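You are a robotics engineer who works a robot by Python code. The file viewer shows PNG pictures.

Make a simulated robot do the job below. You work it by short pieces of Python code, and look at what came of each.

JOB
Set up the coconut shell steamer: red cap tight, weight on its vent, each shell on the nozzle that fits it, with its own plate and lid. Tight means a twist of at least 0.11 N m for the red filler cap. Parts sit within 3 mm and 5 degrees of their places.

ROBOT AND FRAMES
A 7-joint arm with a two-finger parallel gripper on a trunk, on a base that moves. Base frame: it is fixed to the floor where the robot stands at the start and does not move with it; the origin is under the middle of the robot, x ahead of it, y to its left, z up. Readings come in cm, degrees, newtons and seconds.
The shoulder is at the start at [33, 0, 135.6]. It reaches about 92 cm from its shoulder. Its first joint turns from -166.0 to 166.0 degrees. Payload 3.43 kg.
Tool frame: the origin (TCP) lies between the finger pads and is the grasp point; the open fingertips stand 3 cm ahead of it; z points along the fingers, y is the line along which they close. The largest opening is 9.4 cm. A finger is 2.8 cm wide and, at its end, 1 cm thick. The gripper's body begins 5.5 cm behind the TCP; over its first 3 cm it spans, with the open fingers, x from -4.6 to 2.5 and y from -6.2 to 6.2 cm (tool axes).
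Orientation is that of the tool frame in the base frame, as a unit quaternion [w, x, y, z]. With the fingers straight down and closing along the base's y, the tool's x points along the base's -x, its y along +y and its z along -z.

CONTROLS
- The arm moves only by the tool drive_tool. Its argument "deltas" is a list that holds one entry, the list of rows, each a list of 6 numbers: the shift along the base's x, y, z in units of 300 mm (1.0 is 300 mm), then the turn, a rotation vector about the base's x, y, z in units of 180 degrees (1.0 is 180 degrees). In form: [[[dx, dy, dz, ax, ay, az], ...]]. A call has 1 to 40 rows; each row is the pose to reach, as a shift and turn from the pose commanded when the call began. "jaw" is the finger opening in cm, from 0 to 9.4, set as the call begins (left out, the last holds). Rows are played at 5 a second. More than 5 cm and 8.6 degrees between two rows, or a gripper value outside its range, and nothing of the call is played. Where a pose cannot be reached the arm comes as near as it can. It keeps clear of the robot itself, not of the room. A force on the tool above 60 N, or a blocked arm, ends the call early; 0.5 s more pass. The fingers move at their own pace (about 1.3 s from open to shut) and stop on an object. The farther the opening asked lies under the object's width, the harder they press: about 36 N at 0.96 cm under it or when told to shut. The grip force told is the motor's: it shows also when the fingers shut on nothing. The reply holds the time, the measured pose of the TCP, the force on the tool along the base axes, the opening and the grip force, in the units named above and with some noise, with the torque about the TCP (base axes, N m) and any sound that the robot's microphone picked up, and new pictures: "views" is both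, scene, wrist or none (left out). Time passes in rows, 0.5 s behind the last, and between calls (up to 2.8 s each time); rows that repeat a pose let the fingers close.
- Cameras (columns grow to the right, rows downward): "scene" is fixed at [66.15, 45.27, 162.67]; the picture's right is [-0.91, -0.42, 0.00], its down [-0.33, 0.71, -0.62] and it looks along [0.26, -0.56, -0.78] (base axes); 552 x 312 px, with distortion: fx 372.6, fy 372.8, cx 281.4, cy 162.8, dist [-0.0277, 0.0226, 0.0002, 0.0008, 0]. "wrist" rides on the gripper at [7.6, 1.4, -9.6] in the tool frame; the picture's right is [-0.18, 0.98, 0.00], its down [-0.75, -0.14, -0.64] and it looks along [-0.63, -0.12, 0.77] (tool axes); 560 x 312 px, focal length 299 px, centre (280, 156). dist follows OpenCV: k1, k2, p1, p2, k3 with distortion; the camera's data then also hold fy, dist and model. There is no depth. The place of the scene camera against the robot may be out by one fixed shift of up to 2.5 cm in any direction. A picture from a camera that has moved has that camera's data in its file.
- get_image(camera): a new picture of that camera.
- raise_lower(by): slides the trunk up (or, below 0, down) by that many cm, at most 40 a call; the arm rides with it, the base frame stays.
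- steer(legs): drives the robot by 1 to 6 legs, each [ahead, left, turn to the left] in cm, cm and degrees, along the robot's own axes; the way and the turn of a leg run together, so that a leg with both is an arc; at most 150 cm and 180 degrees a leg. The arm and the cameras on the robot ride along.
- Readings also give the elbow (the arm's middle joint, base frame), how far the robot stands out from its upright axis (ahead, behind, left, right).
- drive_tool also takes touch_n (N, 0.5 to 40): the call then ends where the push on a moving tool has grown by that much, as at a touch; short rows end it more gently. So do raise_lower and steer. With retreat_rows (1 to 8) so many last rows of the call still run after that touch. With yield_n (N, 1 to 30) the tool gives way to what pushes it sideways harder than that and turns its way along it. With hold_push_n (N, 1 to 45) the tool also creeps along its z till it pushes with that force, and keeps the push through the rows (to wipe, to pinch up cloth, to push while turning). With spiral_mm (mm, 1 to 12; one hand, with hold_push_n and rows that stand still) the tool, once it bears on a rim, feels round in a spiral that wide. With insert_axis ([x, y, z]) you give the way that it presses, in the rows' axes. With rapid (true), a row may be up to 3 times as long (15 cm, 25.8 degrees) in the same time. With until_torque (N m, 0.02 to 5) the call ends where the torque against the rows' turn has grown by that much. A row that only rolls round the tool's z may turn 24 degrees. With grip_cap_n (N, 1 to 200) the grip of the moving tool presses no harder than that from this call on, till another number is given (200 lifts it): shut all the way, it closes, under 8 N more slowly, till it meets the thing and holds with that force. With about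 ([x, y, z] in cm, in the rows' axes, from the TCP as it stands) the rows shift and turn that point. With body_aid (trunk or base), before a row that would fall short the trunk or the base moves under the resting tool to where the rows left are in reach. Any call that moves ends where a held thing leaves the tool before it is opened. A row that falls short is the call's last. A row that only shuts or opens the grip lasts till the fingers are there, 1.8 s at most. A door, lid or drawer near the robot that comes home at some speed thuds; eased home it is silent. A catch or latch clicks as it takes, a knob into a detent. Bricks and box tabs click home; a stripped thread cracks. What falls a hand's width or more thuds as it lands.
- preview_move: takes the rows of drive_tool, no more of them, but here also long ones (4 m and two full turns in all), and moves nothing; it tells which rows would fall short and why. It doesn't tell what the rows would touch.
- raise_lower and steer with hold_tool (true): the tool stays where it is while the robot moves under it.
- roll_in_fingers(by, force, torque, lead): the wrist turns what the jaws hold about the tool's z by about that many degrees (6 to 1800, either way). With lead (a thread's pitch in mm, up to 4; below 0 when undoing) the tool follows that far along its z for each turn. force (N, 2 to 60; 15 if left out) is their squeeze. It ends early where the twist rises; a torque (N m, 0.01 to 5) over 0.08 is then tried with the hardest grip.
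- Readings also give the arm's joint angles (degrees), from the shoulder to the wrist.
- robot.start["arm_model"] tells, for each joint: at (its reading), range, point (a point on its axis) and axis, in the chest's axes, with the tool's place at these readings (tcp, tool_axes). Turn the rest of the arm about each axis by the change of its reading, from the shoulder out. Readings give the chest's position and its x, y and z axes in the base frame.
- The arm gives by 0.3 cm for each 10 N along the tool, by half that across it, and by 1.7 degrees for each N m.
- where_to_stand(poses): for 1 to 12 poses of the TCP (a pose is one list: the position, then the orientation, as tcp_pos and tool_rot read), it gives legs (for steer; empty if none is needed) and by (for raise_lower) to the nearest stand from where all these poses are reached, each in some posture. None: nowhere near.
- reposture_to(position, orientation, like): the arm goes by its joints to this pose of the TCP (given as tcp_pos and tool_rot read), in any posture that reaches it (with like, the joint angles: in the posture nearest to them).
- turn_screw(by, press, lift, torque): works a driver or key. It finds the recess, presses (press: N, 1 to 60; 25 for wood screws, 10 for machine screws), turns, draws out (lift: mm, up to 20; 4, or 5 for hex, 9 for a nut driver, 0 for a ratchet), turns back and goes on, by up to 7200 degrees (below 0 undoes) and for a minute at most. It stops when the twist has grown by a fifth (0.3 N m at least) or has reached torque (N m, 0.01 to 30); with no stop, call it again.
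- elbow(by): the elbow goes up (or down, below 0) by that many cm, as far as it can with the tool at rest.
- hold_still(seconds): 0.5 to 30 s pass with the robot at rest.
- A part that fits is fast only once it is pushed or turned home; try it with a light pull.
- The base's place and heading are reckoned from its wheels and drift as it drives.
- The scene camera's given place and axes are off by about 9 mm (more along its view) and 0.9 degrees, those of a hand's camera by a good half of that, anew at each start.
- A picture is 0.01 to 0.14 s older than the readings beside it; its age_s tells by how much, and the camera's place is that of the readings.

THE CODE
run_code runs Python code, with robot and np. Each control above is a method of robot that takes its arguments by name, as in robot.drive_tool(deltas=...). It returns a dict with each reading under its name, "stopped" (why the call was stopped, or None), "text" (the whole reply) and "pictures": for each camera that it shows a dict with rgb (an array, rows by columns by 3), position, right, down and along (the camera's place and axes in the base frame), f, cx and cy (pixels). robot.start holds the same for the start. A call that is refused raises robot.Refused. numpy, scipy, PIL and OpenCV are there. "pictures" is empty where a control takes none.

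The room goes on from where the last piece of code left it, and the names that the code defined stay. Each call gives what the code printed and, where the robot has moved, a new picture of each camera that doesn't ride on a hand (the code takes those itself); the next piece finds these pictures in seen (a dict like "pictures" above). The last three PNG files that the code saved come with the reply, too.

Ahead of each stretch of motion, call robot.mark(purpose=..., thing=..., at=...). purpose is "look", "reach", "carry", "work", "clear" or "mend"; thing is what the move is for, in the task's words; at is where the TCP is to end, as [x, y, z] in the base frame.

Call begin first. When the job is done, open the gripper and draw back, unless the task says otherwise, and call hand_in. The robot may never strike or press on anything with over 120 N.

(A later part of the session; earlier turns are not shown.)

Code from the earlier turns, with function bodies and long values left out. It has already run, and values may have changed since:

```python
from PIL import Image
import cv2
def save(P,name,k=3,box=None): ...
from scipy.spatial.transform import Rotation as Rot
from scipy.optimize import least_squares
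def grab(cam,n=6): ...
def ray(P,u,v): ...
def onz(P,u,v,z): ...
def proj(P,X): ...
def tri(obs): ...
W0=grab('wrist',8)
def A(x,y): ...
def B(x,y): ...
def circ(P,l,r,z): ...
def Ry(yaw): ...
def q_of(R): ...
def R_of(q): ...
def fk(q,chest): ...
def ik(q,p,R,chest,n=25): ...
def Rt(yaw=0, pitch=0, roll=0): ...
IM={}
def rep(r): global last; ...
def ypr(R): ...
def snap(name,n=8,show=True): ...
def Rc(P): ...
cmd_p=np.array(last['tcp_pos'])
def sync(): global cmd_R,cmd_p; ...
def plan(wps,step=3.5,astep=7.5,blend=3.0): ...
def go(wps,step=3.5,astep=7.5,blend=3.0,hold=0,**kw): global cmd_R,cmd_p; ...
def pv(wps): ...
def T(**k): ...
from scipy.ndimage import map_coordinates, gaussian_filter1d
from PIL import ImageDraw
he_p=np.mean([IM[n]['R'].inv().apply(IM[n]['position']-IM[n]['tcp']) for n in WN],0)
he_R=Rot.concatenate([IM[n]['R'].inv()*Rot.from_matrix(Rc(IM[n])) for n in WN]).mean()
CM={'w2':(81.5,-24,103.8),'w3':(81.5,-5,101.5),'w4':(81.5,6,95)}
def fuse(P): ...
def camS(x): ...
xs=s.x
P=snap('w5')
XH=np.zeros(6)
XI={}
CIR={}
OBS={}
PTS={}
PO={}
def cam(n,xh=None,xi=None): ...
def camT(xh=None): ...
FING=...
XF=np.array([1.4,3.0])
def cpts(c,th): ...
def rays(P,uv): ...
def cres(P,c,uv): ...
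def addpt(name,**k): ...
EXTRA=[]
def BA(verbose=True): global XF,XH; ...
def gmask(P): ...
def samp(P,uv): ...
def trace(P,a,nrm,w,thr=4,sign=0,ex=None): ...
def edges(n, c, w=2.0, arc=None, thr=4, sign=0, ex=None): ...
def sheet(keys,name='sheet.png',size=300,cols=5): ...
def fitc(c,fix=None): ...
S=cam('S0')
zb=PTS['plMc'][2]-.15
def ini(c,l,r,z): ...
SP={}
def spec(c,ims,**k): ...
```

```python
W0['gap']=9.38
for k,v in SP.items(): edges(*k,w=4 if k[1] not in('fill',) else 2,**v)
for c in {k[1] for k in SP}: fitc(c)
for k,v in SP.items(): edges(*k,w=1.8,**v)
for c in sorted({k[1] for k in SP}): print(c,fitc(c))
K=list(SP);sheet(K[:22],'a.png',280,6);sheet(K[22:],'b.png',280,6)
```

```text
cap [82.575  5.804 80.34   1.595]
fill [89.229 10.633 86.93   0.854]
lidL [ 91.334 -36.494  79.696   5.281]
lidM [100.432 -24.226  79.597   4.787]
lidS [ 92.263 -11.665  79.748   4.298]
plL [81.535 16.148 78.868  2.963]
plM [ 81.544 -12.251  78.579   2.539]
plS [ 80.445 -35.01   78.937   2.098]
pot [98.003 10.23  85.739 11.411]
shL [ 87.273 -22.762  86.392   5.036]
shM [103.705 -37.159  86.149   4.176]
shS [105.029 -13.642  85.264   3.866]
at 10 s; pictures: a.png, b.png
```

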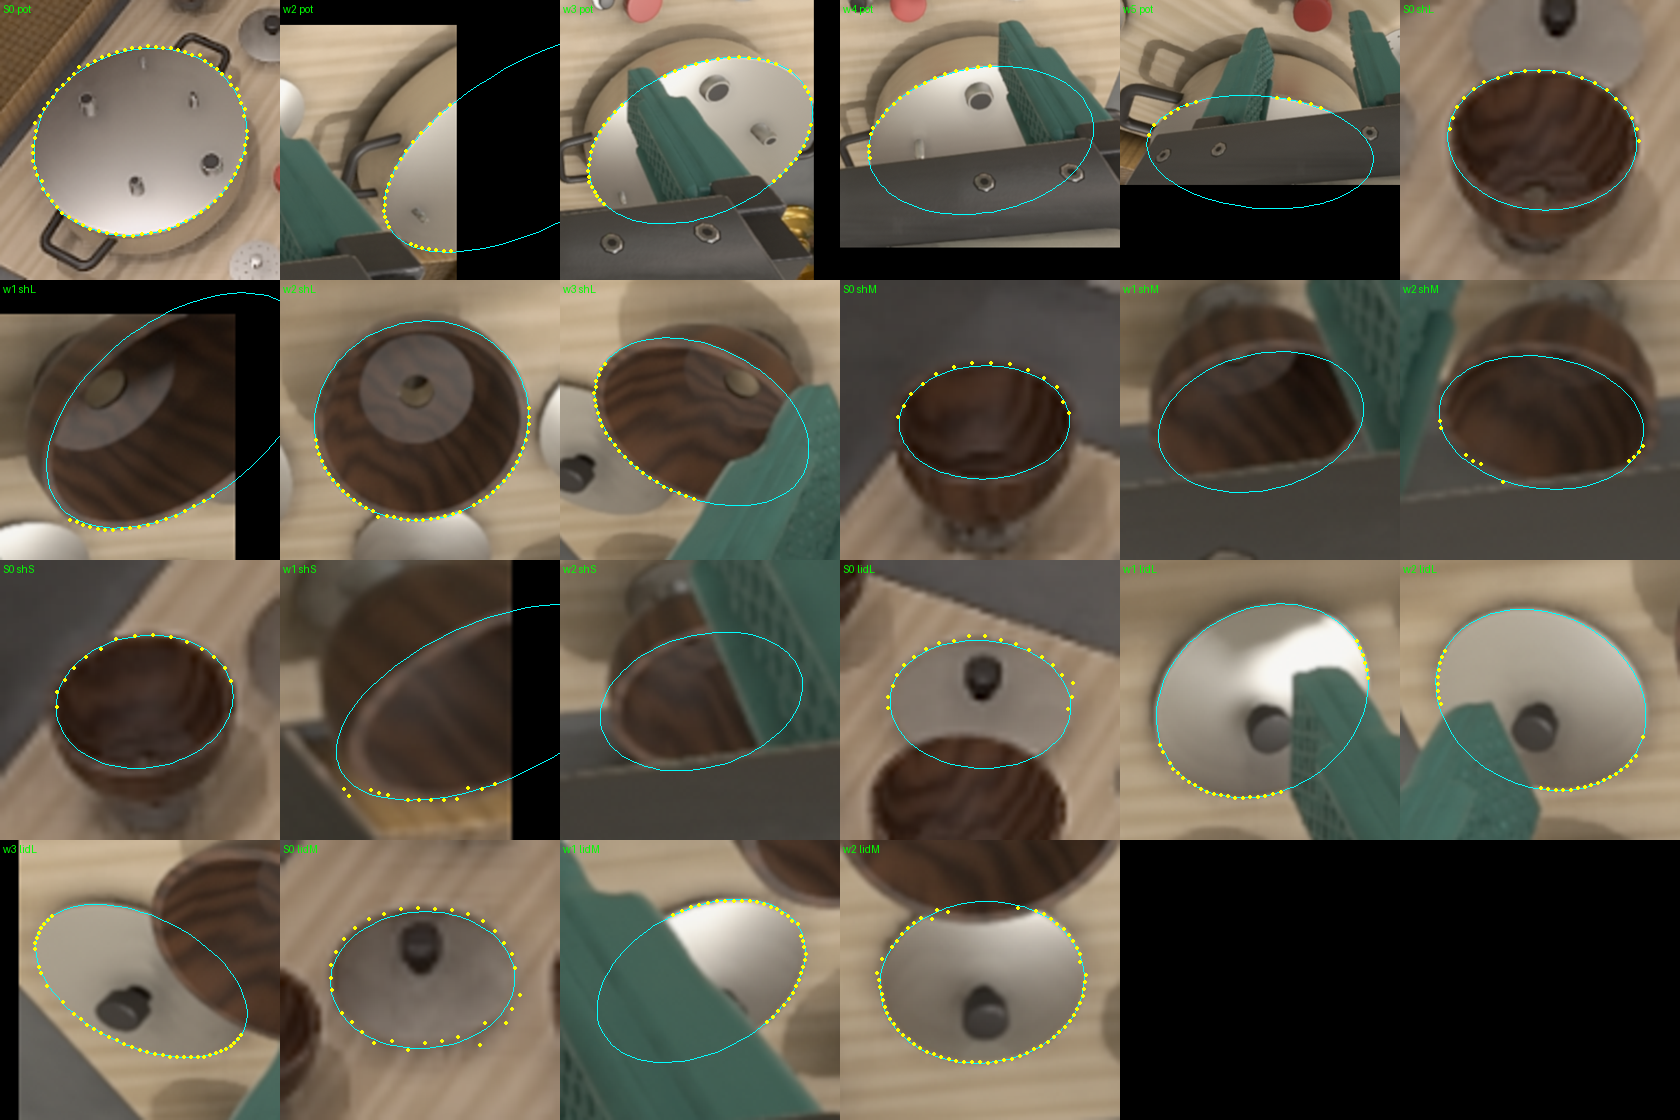

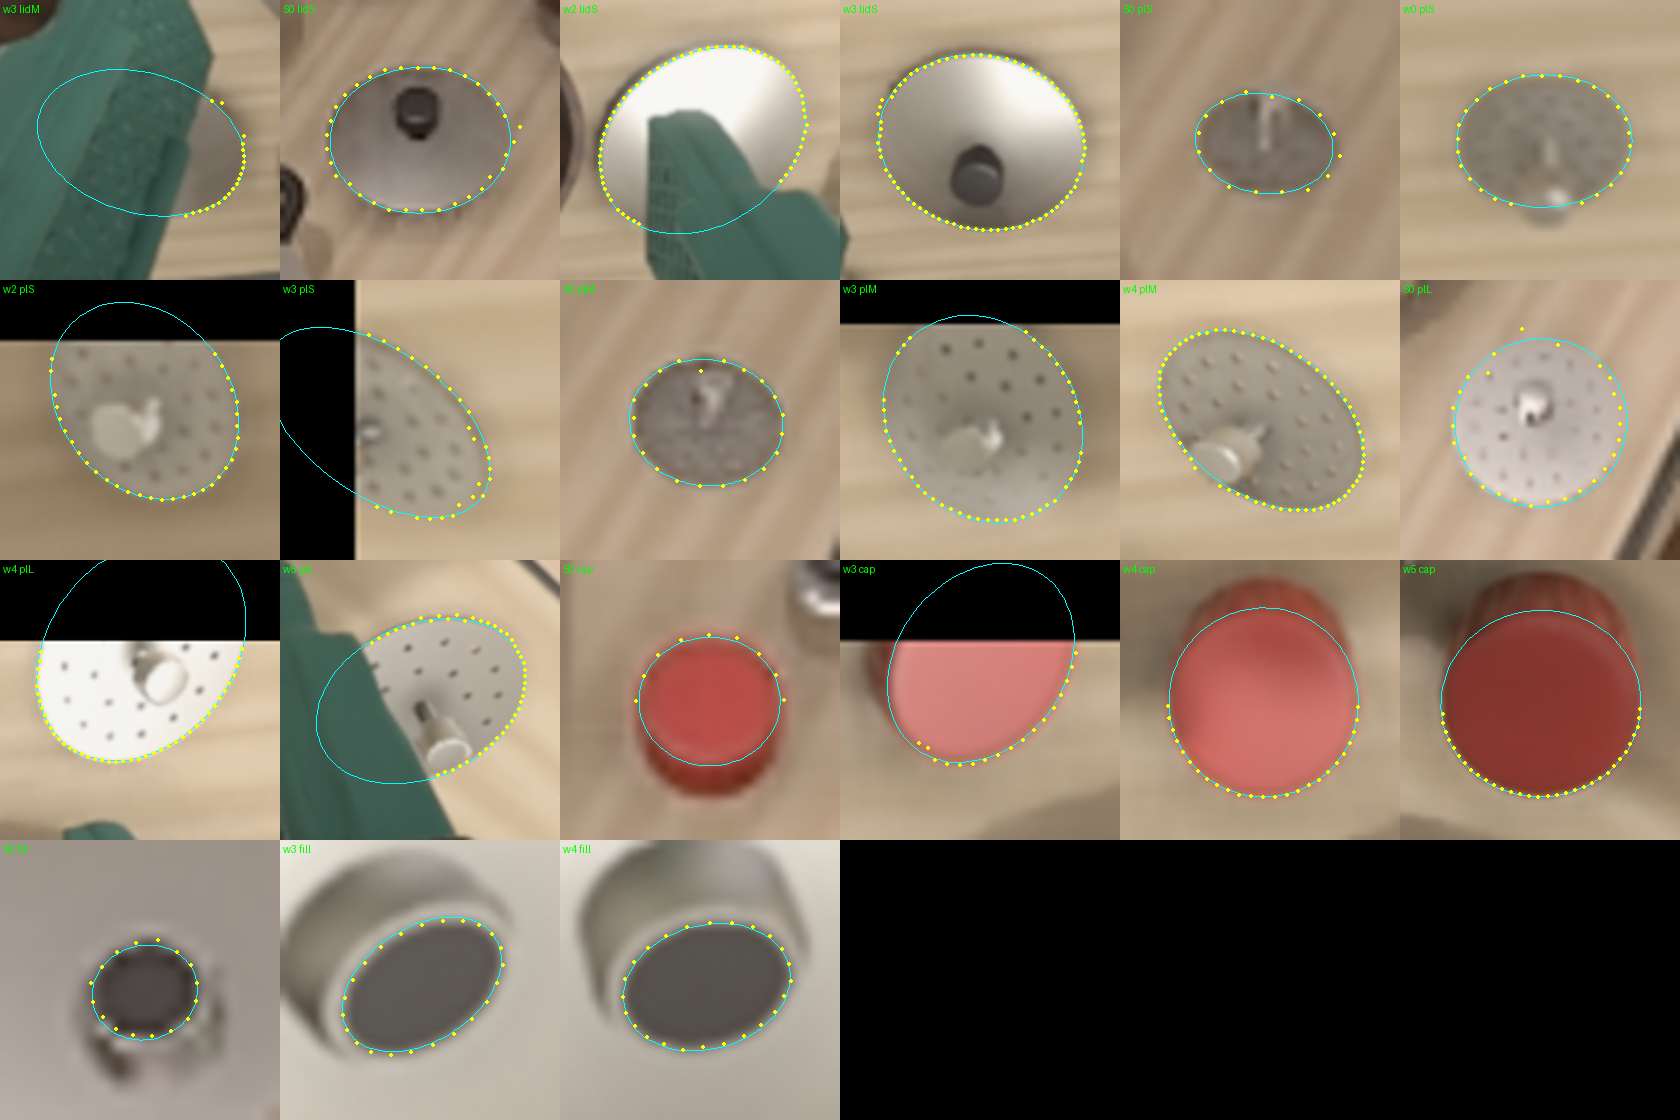

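```python
for k in list(OBS):
    if k[1] in('shM','shS') or k in[('S0','plL'),('S0','plS')]: OBS.pop(k)
CIR['capb']=CIR['cap']-[0,0,1.6,0]
for n in ('w4','w5'): edges(n,'capb',w=3,arc=(105,180))
EXTRA=[lambda xh,C,pp,cc:np.r_[cc['plS'][2]-cc['plM'][2],cc['plL'][2]-cc['plM'][2],cc['lidS'][2]-cc['lidM'][2],cc['lidL'][2]-cc['lidM'][2],(cc['cap']-cc['capb'])[[0,1,3]],(cc['capb'][2]+.15-cc['plM'][2])/3]/.03]
import time;t=time.time();BA();print(time.time()-t)
```

```text
cost 142.5 XH [-0.125  0.033  0.227 -0.408  0.213 -0.117] sd [0.042 0.026 0.092 0.061 0.103 0.078] XF [1.303 2.991]
S0 [ 0.136 -1.694  0.507  0.122 -0.018 -0.762]
w0 [-0.053 -0.013 -0.003 -0.     0.006 -0.006]
w1 [-0.01   0.024 -0.004  0.002  0.003  0.036]
w2 [ 0.024 -0.061  0.049 -0.045 -0.04  -0.052]
w3 [-0.013  0.052 -0.088  0.022  0.016  0.084]
w4 [-0.076  0.005  0.027  0.001  0.046  0.022]
w5 [ 0.074 -0.019  0.018  0.03  -0.001 -0.091]
captop [82.57   5.785 80.228] [0.069 0.048 0.17 ]
fill [89.12  10.621 86.932] [0.099 0.061 0.148]
holeL [ 87.339 -22.792  81.466] [0.068 0.053 0.127]
lidLknob [ 91.4   -36.438  82.174] [0.084 0.068 0.134]
plLtop [81.512 16.157 81.179] [0.069 0.092 0.16 ]
plMc [ 81.355 -12.086  78.794] [0.072 0.108 0.211]
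plMtop [ 81.522 -12.153  81.075] [0.07  0.102 0.19 ]
plSc [ 80.447 -35.08   78.87 ] [0.091 0.091 0.198]
ventbase [102.241   2.604  85.597] [0.125 0.078 0.146]
wtop [81.206  1.919 82.355] [0.062 0.036 0.166]
cap [82.583  5.8   80.399  1.588] [0.049 0.035 0.117 0.014] {'S0': 0.07, 'w3': 0.14, 'w4': 0.07, 'w5': 0.12}
capb [82.576  5.814 78.614  1.56 ] [0.05  0.036 0.127 0.018] {'w4': 0.15, 'w5': 0.16}
fill [89.211 10.644 86.968  0.853] [0.061 0.041 0.108 0.007] {'S0': 0.09, 'w3': 0.08, 'w4': 0.09}
lidL [ 91.431 -36.464  79.639   5.3  ] [0.068 0.051 0.111 0.015] {'S0': 0.13, 'w1': 0.1, 'w2': 0.07, 'w3': 0.13}
lidM [100.509 -24.216  79.633   4.814] [0.071 0.052 0.109 0.016] {'S0': 0.19, 'w1': 0.17, 'w2': 0.15, 'w3': 0.12}
lidS [ 92.387 -11.632  79.637   4.311] [0.057 0.038 0.109 0.012] {'S0': 0.2, 'w2': 0.12, 'w3': 0.11}
plL [81.567 16.213 78.786  2.989] [0.052 0.057 0.113 0.015] {'w4': 0.18, 'w5': 0.2}
plM [ 81.522 -12.144  78.768   2.524] [0.048 0.037 0.111 0.01 ] {'S0': 0.16, 'w3': 0.11, 'w4': 0.24}
plS [ 80.554 -35.094  78.768   2.115] [0.062 0.056 0.111 0.012] {'w0': 0.09, 'w2': 0.12, 'w3': 0.2}
pot [97.998 10.292 85.733 11.411] [0.066 0.044 0.103 0.024] {'S0': 0.19, 'w2': 0.21, 'w3': 0.14, 'w4': 0.16, 'w5': 0.67}
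shL [ 87.391 -22.773  86.275   5.071] [0.051 0.038 0.104 0.018] {'S0': 0.15, 'w1': 0.11, 'w2': 0.05, 'w3': 0.11}
6.926853656768799
at 10 s; pictures: none, as the robot has not moved
```

```python
cmd_p=cmd_p-np.array([.11,0,-.03])
def look(n,show=True):
    P=snap(n,show=show);fuse(P);CM[n]=cmd_p.copy();print(n,'fused',P['pf'],ypr(P['Rf']).round(2),'cmd',cmd_p);return P
go([((82.58,5.80,82.0),Rt(45))],step=2.5,hold=1);P=look('w6')
P=cam('w6');CIR['t']=CIR['cap'].copy();edges('w6','t',w=4,arc=(0,90));print(fitc('t',[2,2,.001,.001]));sheet([('w6','t')],size=600,cols=1);OBS[('w6','cap')]=OBS.pop(('w6','t'))
```

```text
t 11.3 tcp [82.59, 5.74, 82.19] ypr [44.7  0.  -0.3] F [1.3, 0.0, 7.4] M [0.11, 0.17, -0.06] gap 5.39 0.0 stop None
  q [-95.1, 62.4, 121.0, 100.7, -54.6, -68.7, -64.9] elb [55.64, 19.27, 116.76] chest [55.3, -12.95, 135.63]
  >> joints allow a turn about the tool's z of: [150.0, -160.0]
w6 fused [82.595  5.78  82.168] [44.74  0.   -0.18] cmd [82.58  5.8  82.  ]
[82.535  5.849 80.399  1.588]
at 11 s; pictures: scene, w6.png, sheet.png
```

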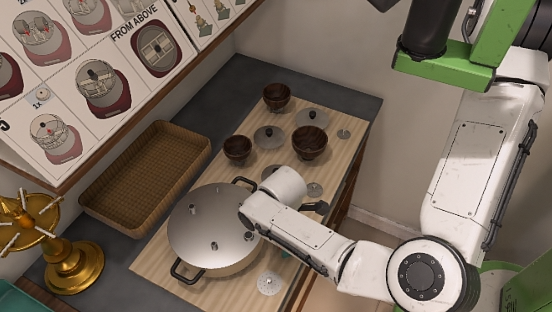

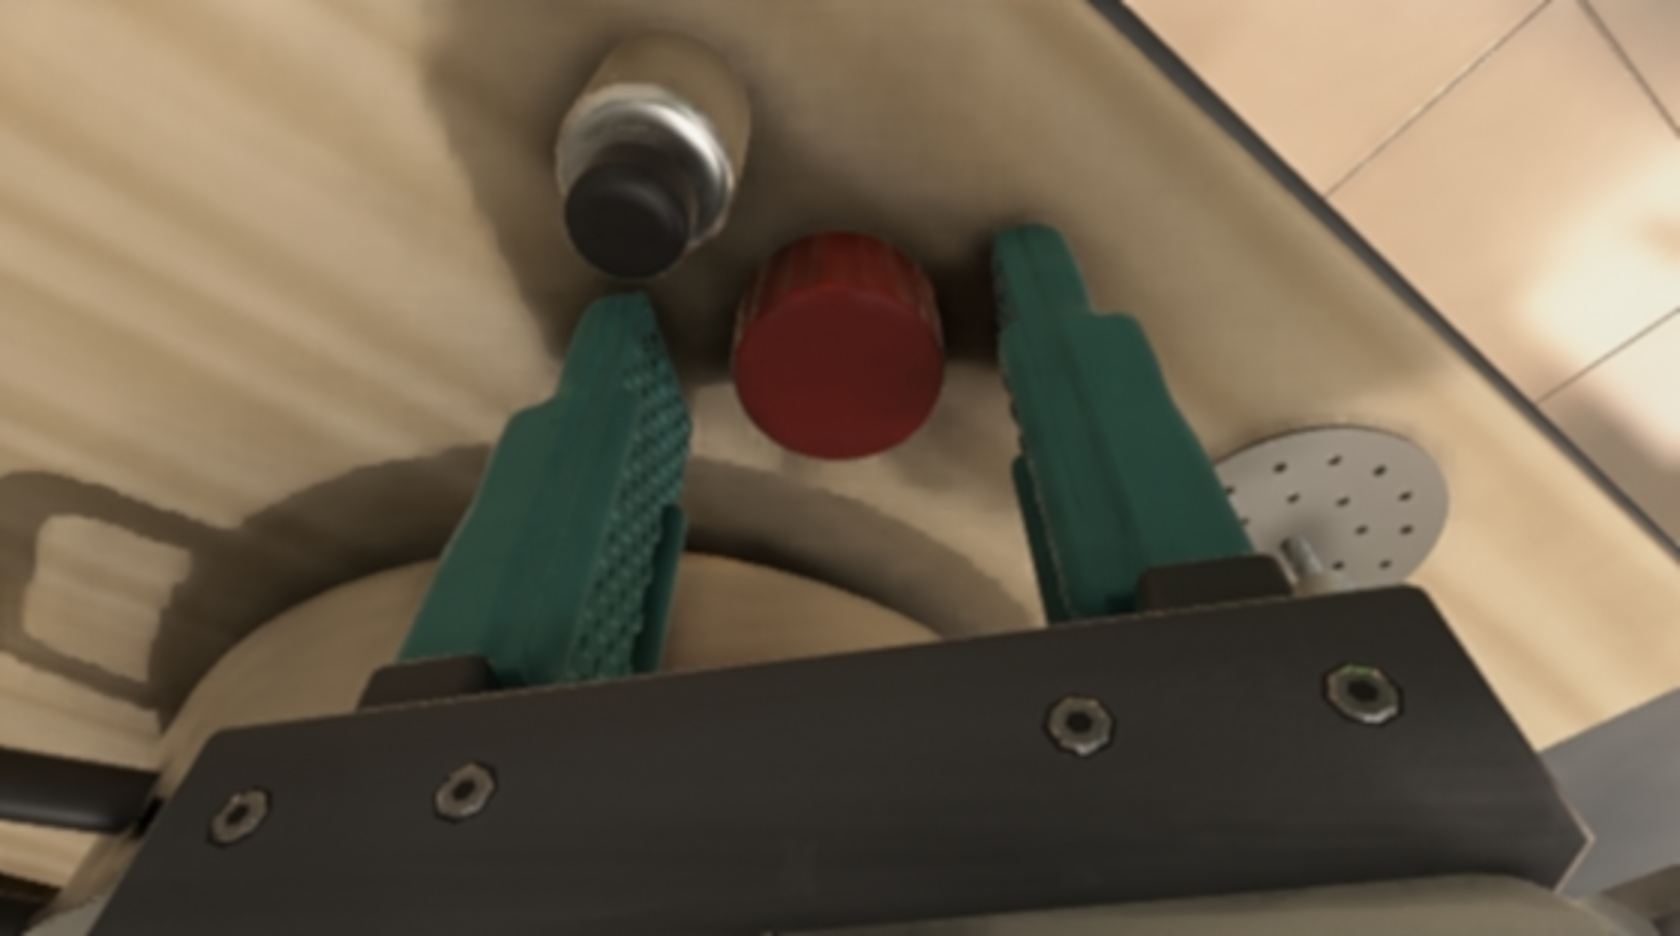

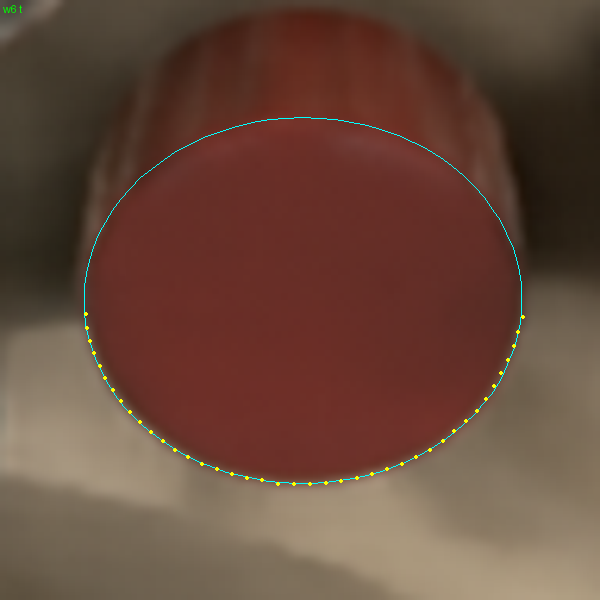

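```python
FING=[((a[0],a[1]+np.sign(a[1])*0.13),b) for a,b in FING]
edges('w6','capb',w=3,arc=(110,180));edges('w6','plL',w=3);OBS.pop(('w5','pot'))
addpt('wtop',w6=(625,227))
EXTRA.append(lambda xh,C,pp,cc:(C['w6']['pt'][2]-3.0-cc['capb'][2])/.12)
BA();sheet([('w6','cap'),('w6','capb'),('w6','plL')],size=500,cols=3)
```

```text
cost 154.0 XH [ 0.072  0.096 -0.166 -0.293  0.184 -0.08 ] sd [0.041 0.027 0.078 0.063 0.099 0.078] XF [1.331 2.939]
S0 [ 0.045 -1.576  0.754  0.007 -0.    -0.819]
w0 [-0.051 -0.008 -0.003  0.     0.006 -0.004]
w1 [-0.012  0.028  0.01   0.018 -0.004  0.04 ]
w2 [ 0.019 -0.075  0.054 -0.047 -0.035 -0.063]
w3 [-0.003  0.023 -0.106  0.039  0.021  0.066]
w4 [-0.066 -0.035  0.011 -0.01   0.042  0.005]
w5 [ 0.054  0.06  -0.003  0.009 -0.032 -0.127]
w6 [ 0.009 -0.     0.034  0.008  0.011  0.081]
captop [82.403  5.749 80.598] [0.065 0.046 0.156]
fill [88.954 10.596 87.298] [0.096 0.059 0.136]
holeL [ 87.148 -22.819  81.884] [0.065 0.053 0.114]
lidLknob [ 91.188 -36.453  82.631] [0.082 0.068 0.122]
plLtop [81.358 16.137 81.518] [0.065 0.09  0.146]
plMc [ 81.158 -12.1    79.246] [0.07  0.107 0.199]
plMtop [ 81.323 -12.162  81.526] [0.068 0.102 0.178]
plSc [ 80.245 -35.097  79.314] [0.09  0.09  0.187]
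ventbase [102.06    2.563  85.976] [0.123 0.077 0.137]
wtop [81.044  1.898 82.636] [0.057 0.031 0.128]
cap [82.414  5.761 80.791  1.583] [0.042 0.032 0.088 0.011] {'S0': 0.06, 'w3': 0.19, 'w4': 0.09, 'w5': 0.15, 'w6': 0.07}
capb [82.396  5.772 79.019  1.565] [0.043 0.032 0.088 0.015] {'w4': 0.12, 'w5': 0.31, 'w6': 0.21}
fill [89.044 10.619 87.335  0.853] [0.057 0.039 0.091 0.007] {'S0': 0.1, 'w3': 0.08, 'w4': 0.08}
lidL [ 91.224 -36.491  80.084   5.3  ] [0.066 0.051 0.095 0.015] {'S0': 0.15, 'w1': 0.06, 'w2': 0.08, 'w3': 0.11}
lidM [100.307 -24.257  80.065   4.811] [0.067 0.052 0.093 0.016] {'S0': 0.17, 'w1': 0.16, 'w2': 0.14, 'w3': 0.11}
lidS [ 92.19  -11.67   80.061   4.308] [0.053 0.038 0.093 0.012] {'S0': 0.23, 'w2': 0.11, 'w3': 0.1}
plL [81.426 16.135 79.236  2.939] [0.045 0.051 0.088 0.012] {'w4': 0.11, 'w5': 0.4, 'w6': 0.56}
plM [ 81.326 -12.161  79.214   2.522] [0.043 0.035 0.088 0.009] {'S0': 0.14, 'w3': 0.11, 'w4': 0.25}
plS [ 80.351 -35.11   79.213   2.116] [0.06  0.054 0.089 0.012] {'w0': 0.09, 'w2': 0.11, 'w3': 0.22}
pot [97.823 10.244 86.105 11.4  ] [0.063 0.043 0.09  0.024] {'S0': 0.18, 'w2': 0.2, 'w3': 0.12, 'w4': 0.24}
shL [ 87.193 -22.794  86.699   5.069] [0.048 0.038 0.089 0.018] {'S0': 0.14, 'w1': 0.11, 'w2': 0.06, 'w3': 0.14}
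at 11 s; pictures: sheet.png
```

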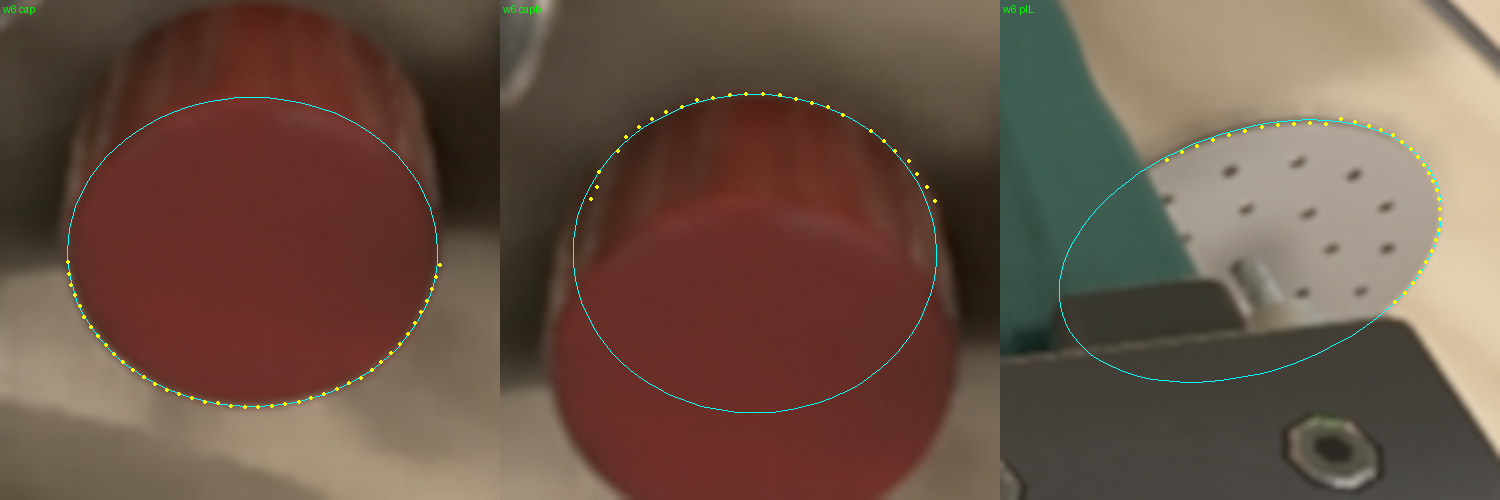

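```python
go([((82.45,5.78,82.6),Rt(45))],jaw=0,hold=5);P=look('w7')
for y0 in (90,120,140):
    rows=plan([((82.45,5.78,92.5),Rt(60)),((89.04,10.62,90.5),Rt(y0))],astep=15)[0]
    d=rows[-1][:3]
    rows+=[d+[0,0,(y0-a-45)/180] for a in range(20,380,20)]
    print(y0,len(rows)-18,robot.preview_move(deltas=[rows])['text'])
def tfit(n,c0,fix=[2,2,.001,.001],w=4,name='t',**k):
    CIR[name]=np.array(c0,float)
    for kk in [kk for kk in OBS if kk[1]==name]: OBS.pop(kk)
    edges(n,name,w=w,**k);fitc(name,fix);edges(n,name,w=1.5,**k);return fitc(name,fix)
def clr(): 
    for kk in [kk for kk in OBS if kk[1].startswith('t')]: OBS.pop(kk)
c=tfit('w7',CIR['cap'],arc=(0,70));P=cam('w7');cap_t=P['Rt'].inv().apply(c[:3]-P['pt']);print(c,cap_t);clr()
```

```text
t 12.6 tcp [82.53, 5.74, 82.58] ypr [45.3 -0.1  0.1] F [0.0, -0.1, -0.6] M [0.0, -0.03, -0.03] gap 3.1 36.5 stop None
  q [-95.5, 62.7, 120.8, 101.5, -54.7, -69.3, -65.5] elb [55.56, 19.52, 117.03] chest [55.33, -12.94, 135.6]
  >> mean force: [0.02, -0.15, -0.16]
  >> joints allow a turn about the tool's z of: [140.0, -160.0]
w7 fused [82.45   5.794 82.588] [45.23 -0.03  0.06] cmd [82.45  5.78 82.6 ]
90 7 would fall short: row 22, 23, 24, 25 (row 22: the arm would meet the robot's body; short by 0.0 cm and 17.0 degrees; another posture of the arm reaches the last pose; with body_aid the robot looks for a place from which the rows are in reach)
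120 8 would fall short: row 24, 25, 26 (row 24: joint 7 at its end (1 is at the shoulder); short by 0.0 cm and 7.0 degrees; another posture of the arm reaches the last pose; with body_aid the robot looks for a place from which the rows are in reach)
140 10 would fall short: row 27, 28 (row 27: joint 7 at its end (1 is at the shoulder); short by 0.0 cm and 7.0 degrees; another posture of the arm reaches the last pose; with body_aid the robot looks for a place from which the rows are in reach)
[82.498  5.793 80.791  1.583] [-0.034 -0.036  1.797]
at 13 s; pictures: scene, w7.png
```

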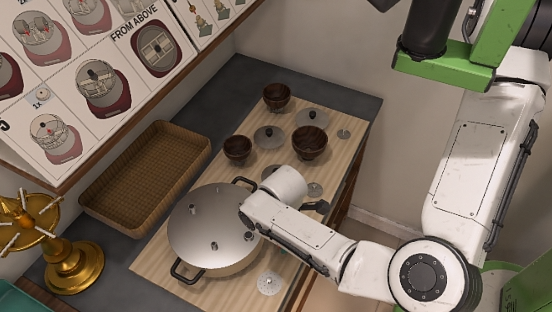

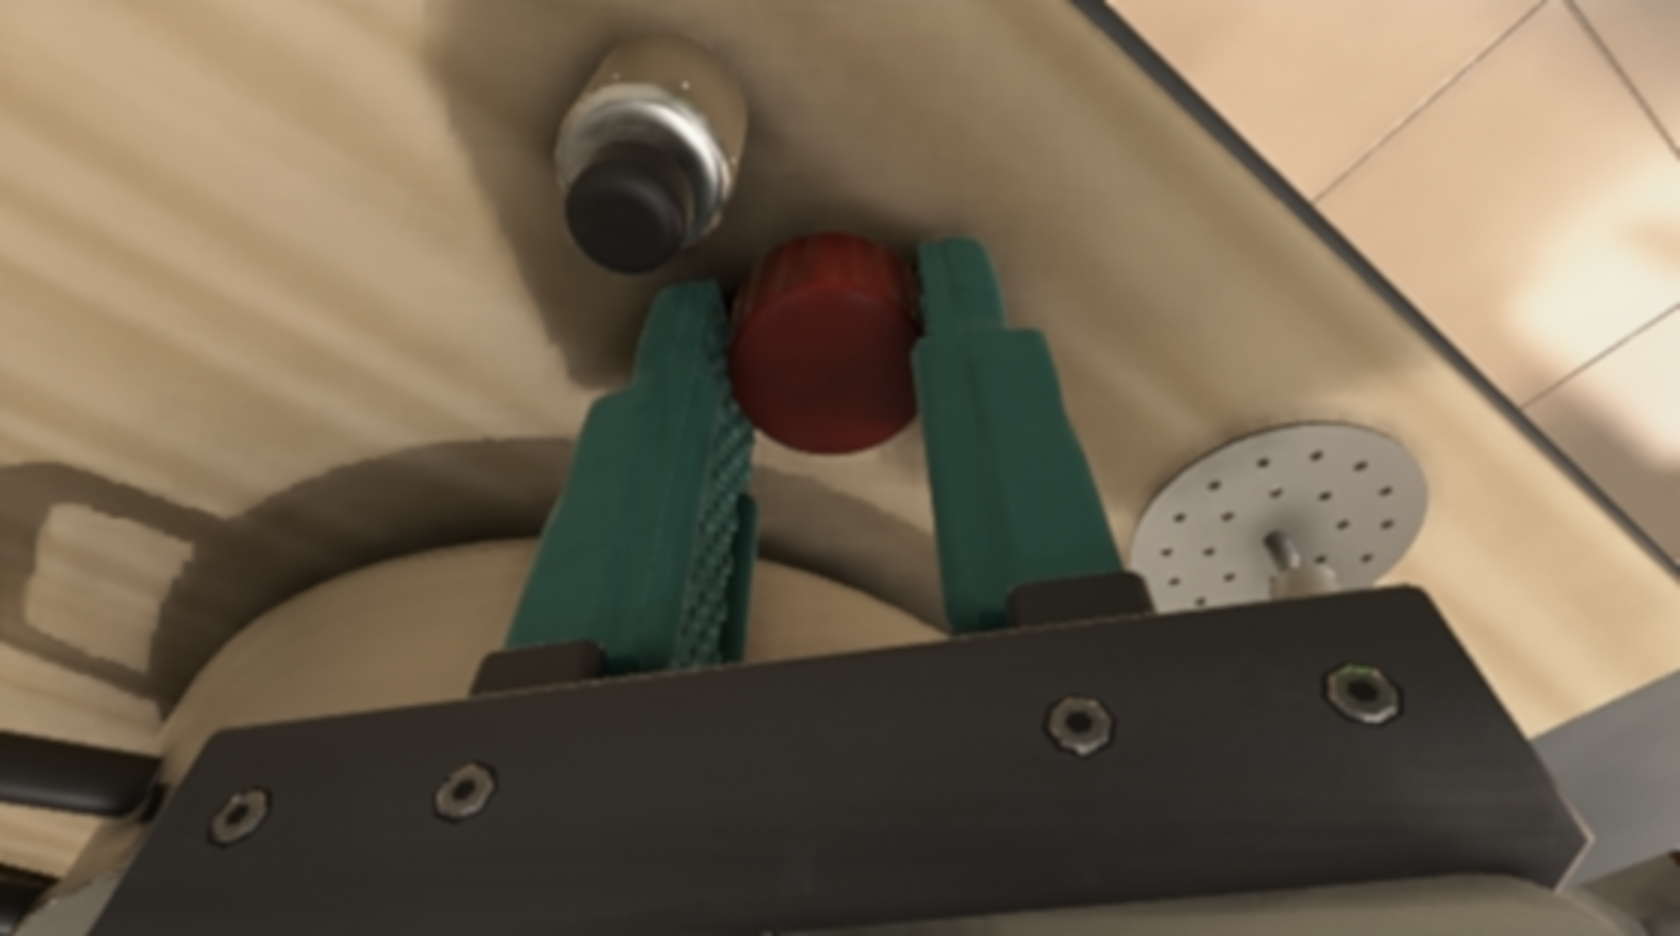

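```python
robot.mark(purpose='carry',thing='red cap',at=[89.05,10.62,90.3])
go([((82.6,5.9,92.0),Rt(65)),((89.04,10.62,96.0),Rt(140))],hold=1);P=look('w8')
print(tfit('w8',CIR['fill'],w=3,sign=1,arc=(40,180)),CIR['fill']);sheet([('w8','t')],size=600,cols=1)
```

```text
t 15.8 tcp [89.03, 10.66, 96.19] ypr [140.1   0.1   0. ] F [-0.1, -0.8, 0.5] M [0.03, 0.01, -0.02] gap 3.1 35.8 stop None
  q [-94.2, 56.7, 91.5, 103.3, -57.2, -96.1, -147.9] elb [56.92, 18.33, 115.16] chest [55.29, -12.89, 135.71]
  >> joints allow a turn about the tool's z of: [240.0, -40.0]
w8 fused [89.046 10.643 96.127] [140.15   0.09   0.01] cmd [89.04 10.62 96.  ]
[88.976 10.698 87.335  0.854] [89.044 10.619 87.335  0.853]
at 16 s; pictures: scene, w8.png, sheet.png
```

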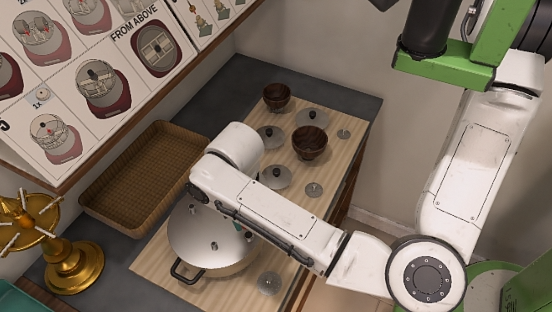

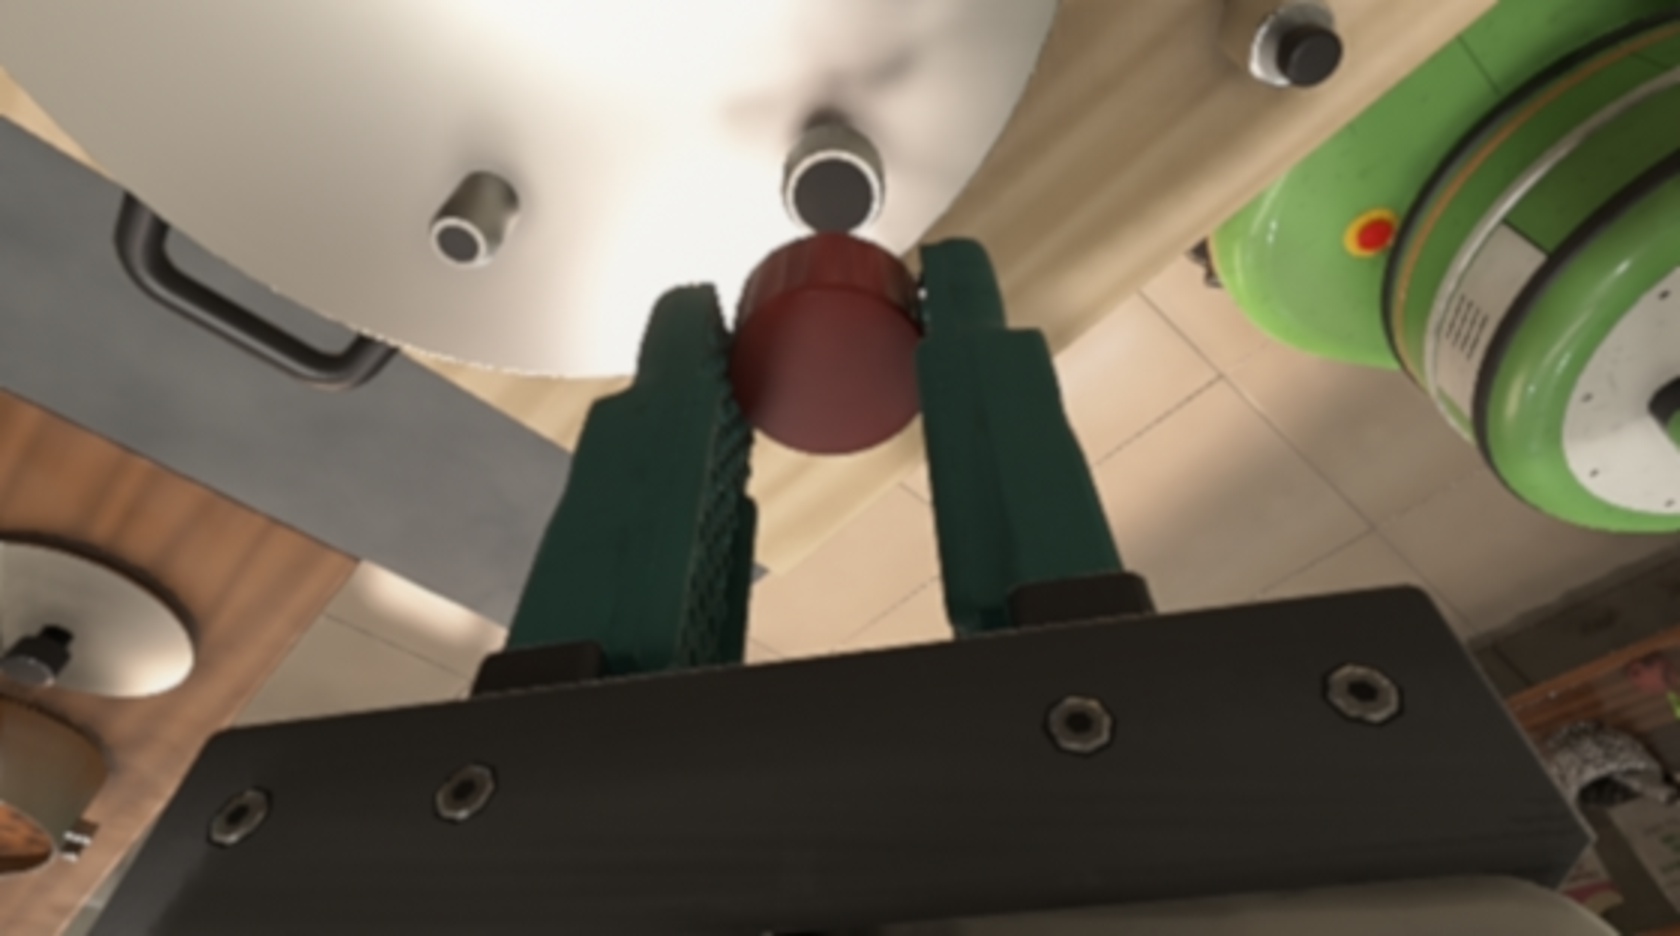

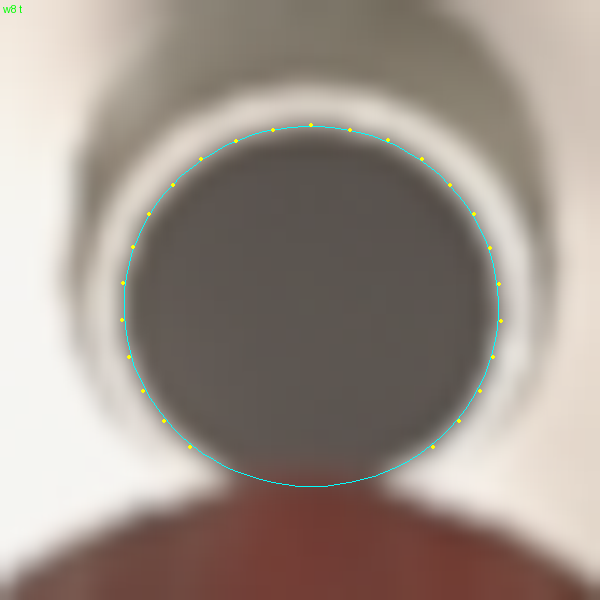

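```python
OBS[('w8','fill')]=OBS.pop(('w8','t'))
edges('w8','pot',w=2.5,ex=lambda x,y:(x>620)&(x<930))
for n in('w5','w6'): OBS.pop((n,'plL'))
for n in('w5','w7'): edges(n,'plL',w=2.5,arc=(0,110))
addpt('wtop',w8=(1314,58));addpt('nM',w8=(458,242),w3=(1551,419),S0=B(537,683))
CIR['nM']=np.r_[PTS['nM'],.42]
for n in('w3','w8'): edges(n,'nM',w=1.5,sign=1)
CIR['wk']=np.r_[PTS['wtop']-[0,0,.1],.68]
for n in('w4','w5','w6','w7','w8'): edges(n,'wk',w=2.5,sign=1,arc=(0,90))
BA();sheet([('w8','pot'),('w3','nM'),('w8','nM'),('w7','plL')]+[(n,'wk') for n in('w4','w5','w6','w7','w8')])
c=tfit('w7',CIR['cap'],arc=(0,70));P=cam('w7');cap_t=P['Rt'].inv().apply(c[:3]-P['pt']);print(c,cap_t);clr()
```

```text
cost 164.9 XH [ 0.075  0.124 -0.151 -0.252  0.205 -0.059] sd [0.032 0.023 0.075 0.052 0.079 0.074] XF [1.333 2.964]
S0 [ 0.073 -1.631  0.918  0.066  0.075 -0.771]
w0 [-0.01   0.014 -0.001  0.     0.004  0.006]
w1 [-0.008  0.031  0.021  0.029 -0.014  0.04 ]
w2 [ 0.024 -0.075  0.061 -0.039 -0.046 -0.068]
w3 [-0.005  0.024 -0.088  0.058  0.017  0.081]
w4 [-0.059 -0.048  0.027 -0.022  0.059  0.041]
w5 [ 0.038  0.076  0.009  0.051 -0.061 -0.158]
w6 [0.032 0.012 0.034 0.006 0.005 0.015]
w7 [-0.035  0.019 -0.005 -0.045  0.016  0.062]
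w8 [ 0.014 -0.038 -0.058 -0.011 -0.017 -0.01 ]
captop [82.367  5.753 80.643] [0.056 0.04  0.151]
fill [88.93  10.595 87.311] [0.086 0.053 0.131]
holeL [ 87.142 -22.818  81.876] [0.059 0.05  0.111]
lidLknob [ 91.174 -36.449  82.636] [0.078 0.065 0.118]
nM [94.778 16.113 88.273] [0.05  0.066 0.112]
plLtop [81.321 16.104 81.574] [0.057 0.084 0.143]
plMc [ 81.135 -12.075  79.304] [0.064 0.106 0.196]
plMtop [ 81.302 -12.138  81.576] [0.062 0.101 0.175]
plSc [ 80.226 -35.076  79.349] [0.086 0.088 0.184]
ventbase [102.077   2.573  85.94 ] [0.113 0.075 0.13 ]
wtop [80.973  1.912 82.766] [0.032 0.025 0.09 ]
cap [82.382  5.761 80.827  1.582] [0.027 0.023 0.083 0.01 ] {'S0': 0.06, 'w3': 0.18, 'w4': 0.09, 'w5': 0.17, 'w6': 0.11}
capb [82.36   5.769 79.092  1.562] [0.029 0.024 0.082 0.014] {'w4': 0.1, 'w5': 0.15, 'w6': 0.26}
fill [89.015 10.615 87.353  0.855] [0.029 0.026 0.077 0.005] {'S0': 0.07, 'w3': 0.09, 'w4': 0.11, 'w8': 0.06}
lidL [ 91.212 -36.492  80.078   5.303] [0.059 0.046 0.089 0.015] {'S0': 0.14, 'w1': 0.08, 'w2': 0.09, 'w3': 0.16}
lidM [100.304 -24.259  80.051   4.811] [0.056 0.046 0.087 0.015] {'S0': 0.19, 'w1': 0.14, 'w2': 0.15, 'w3': 0.11}
lidS [ 92.187 -11.67   80.044   4.308] [0.041 0.033 0.087 0.012] {'S0': 0.21, 'w2': 0.12, 'w3': 0.11}
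nM [94.757 16.094 88.384  0.41 ] [0.038 0.043 0.085 0.006] {'w3': 0.21, 'w8': 0.09}
plL [81.374 16.107 79.279  2.951] [0.032 0.04  0.084 0.013] {'w4': 0.1, 'w5': 0.14, 'w7': 0.17}
plM [ 81.306 -12.143  79.259   2.519] [0.034 0.031 0.083 0.009] {'S0': 0.19, 'w3': 0.15, 'w4': 0.26}
plS [ 80.328 -35.085  79.252   2.116] [0.054 0.05  0.085 0.012] {'w0': 0.08, 'w2': 0.11, 'w3': 0.25}
pot [97.849 10.269 86.062 11.412] [0.038 0.034 0.078 0.02 ] {'S0': 0.18, 'w2': 0.21, 'w3': 0.13, 'w4': 0.2, 'w8': 0.16}
shL [ 87.182 -22.792  86.696   5.07 ] [0.041 0.034 0.085 0.019] {'S0': 0.14, 'w1': 0.11, 'w2': 0.08, 'w3': 0.14}
wk [80.931  1.919 82.727  0.672] [0.025 0.021 0.08  0.006] {'w4': 0.27, 'w5': 0.25, 'w6': 0.1, 'w7': 0.15, 'w8': 0.07}
[82.407  5.789 80.827  1.582] [ 0.02  -0.012  1.755]
at 16 s; pictures: sheet.png
```

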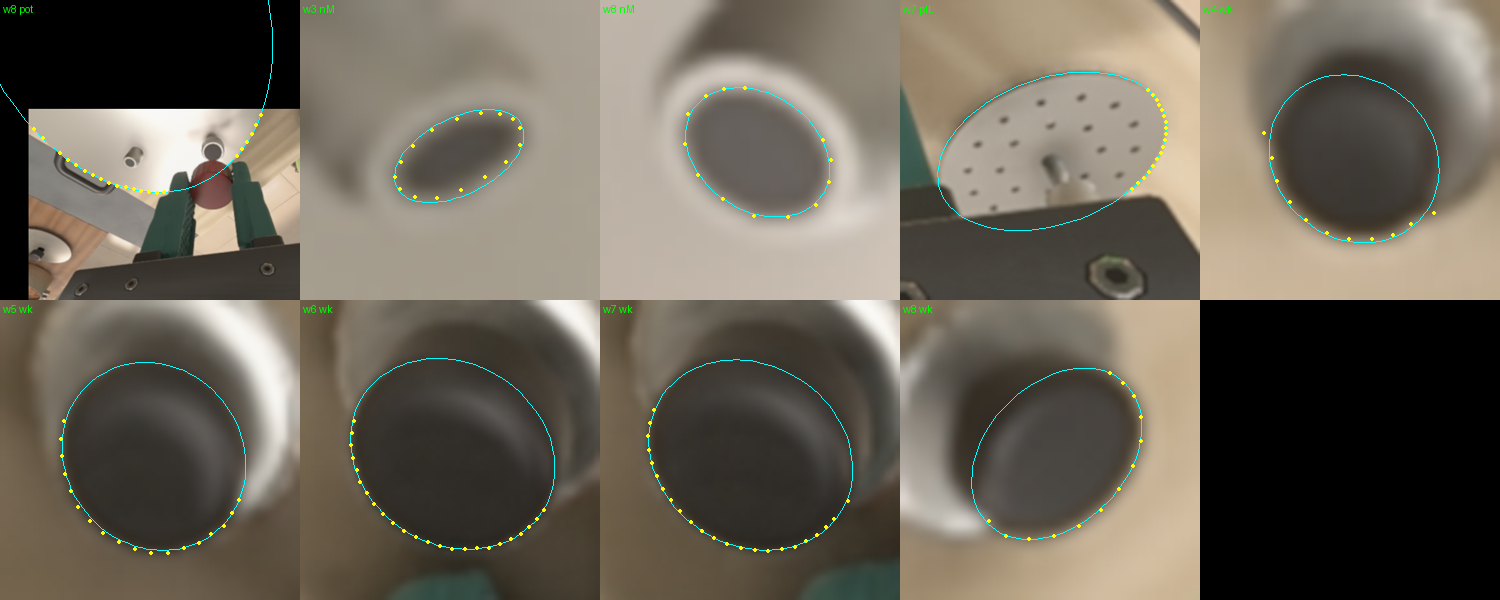

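```python
go([((89.02,10.62,91.4),Rt(140))],step=2.5)
go([((89.02,10.62,89.5),Rt(140))],step=.18,touch_n=4);P=look('w9')
```

```text
t 16.8 tcp [88.88, 10.64, 91.51] ypr [139.9   0.   -0.1] F [-0.1, 0.5, -0.2] M [-0.01, 0.02, 0.02] gap 3.1 36.3 stop None
  q [-95.0, 54.0, 95.1, 99.4, -53.7, -91.5, -145.7] elb [56.78, 17.0, 113.42] chest [55.43, -12.73, 135.45]
  >> joints allow a turn about the tool's z of: [260.0, -60.0]
t 19.1 tcp [89.03, 10.6, 90.21] ypr [140.    0.1  -0.1] F [-1.5, 1.9, -1.3] M [0.06, 0.0, -0.02] gap 3.1 36.1 stop stopped in row 9: the force on the tool changed by as much as was asked; the commanded pose now lies on the row's line, as far along as the tool got
  q [-95.0, 53.0, 95.7, 98.1, -52.5, -90.5, -144.9] elb [56.63, 16.96, 113.23] chest [55.43, -12.72, 135.46]
  >> joints allow a turn about the tool's z of: [270.0, -60.0]
  >> stopped in row 9: the force on the tool changed by as much as was asked; the commanded pose now lies on the row's line, as far along as the tool got
  (synced)
w9 fused [89.063 10.637 90.197] [140.08   0.16  -0.02] cmd [89.03 10.6  90.21]
at 19 s; pictures: scene, w9.png
```

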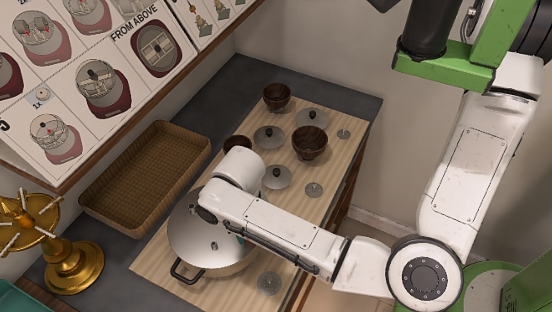

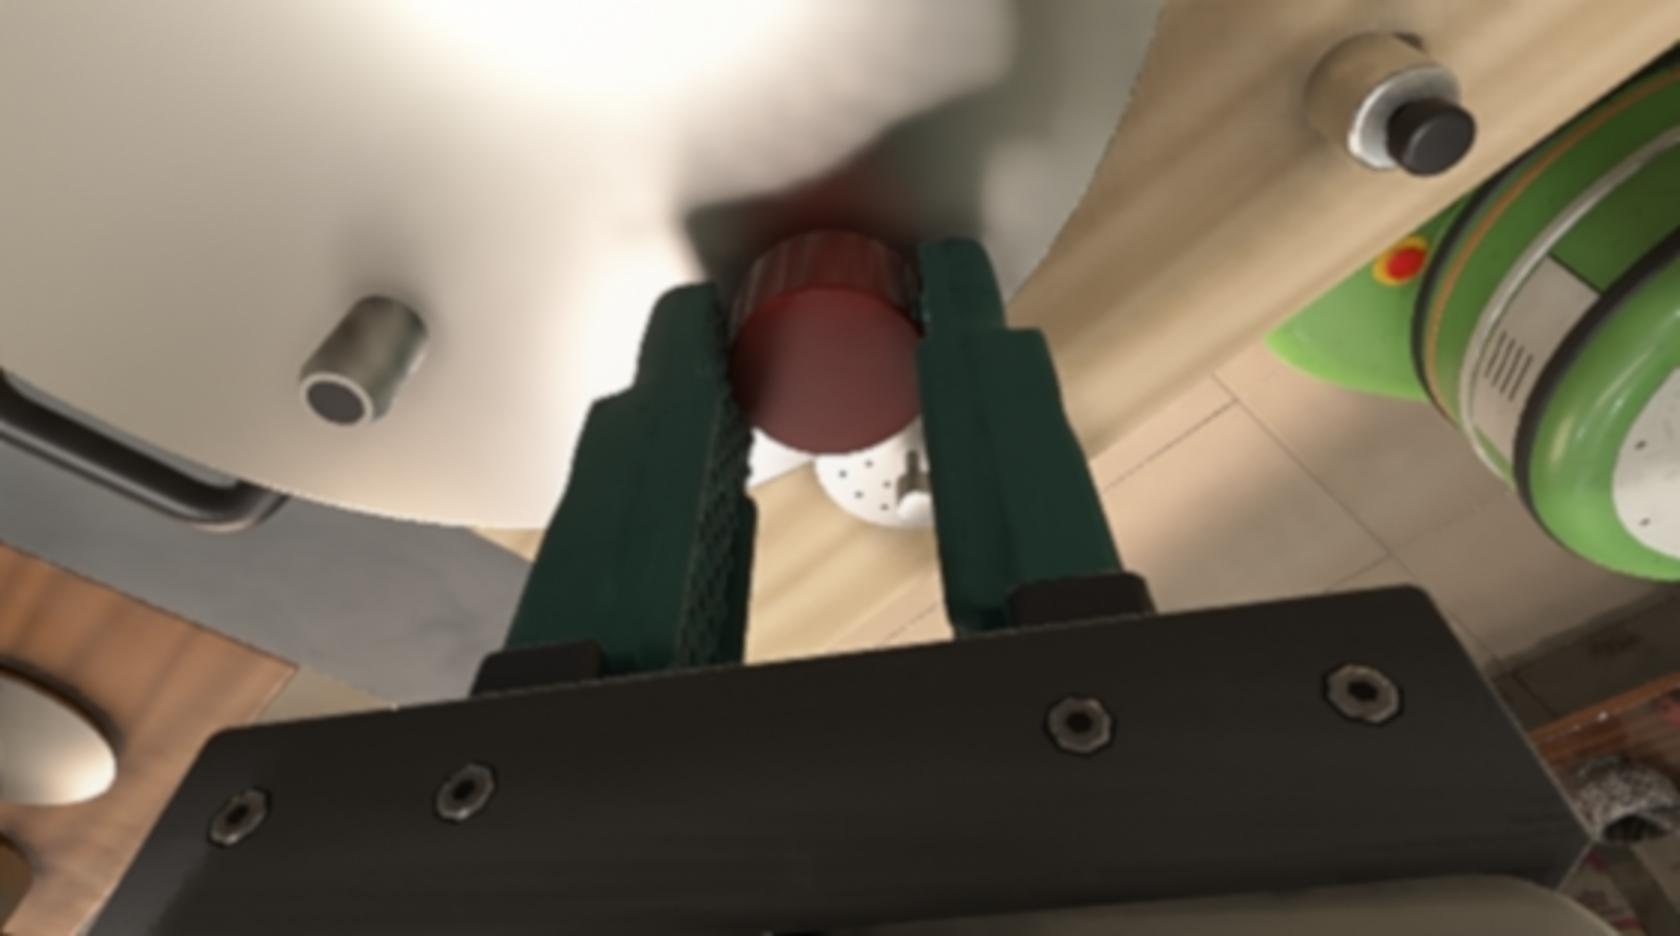

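```python
robot.mark(purpose='work',thing='red cap',at=[89.03,10.62,89.9])
rows=[[0,0,0,0,0,-8.2*(i+1)/180] for i in range(40)]
rep(robot.drive_tool(deltas=[rows],hold_push_n=3,until_torque=0.15));sync();P=look('w10')
```

```text
t 27.6 tcp [88.94, 10.46, 89.96] ypr [171.9   0.3   0. ] F [-4.7, 0.0, 4.9] M [-0.03, -0.07, -0.01] gap 3.1 35.7 stop None
  q [-80.3, 83.0, 124.0, 95.2, -78.3, -57.7, 167.9] elb [64.41, 22.67, 129.11] chest [55.4, -12.74, 135.47]
  >> joints allow a turn about the tool's z of: [0.0, -360.0]
w10 fused [88.985 10.482 89.936] [171.75   0.37  -0.08] cmd [88.94 10.46 89.96]
at 28 s; pictures: scene, w10.png
```

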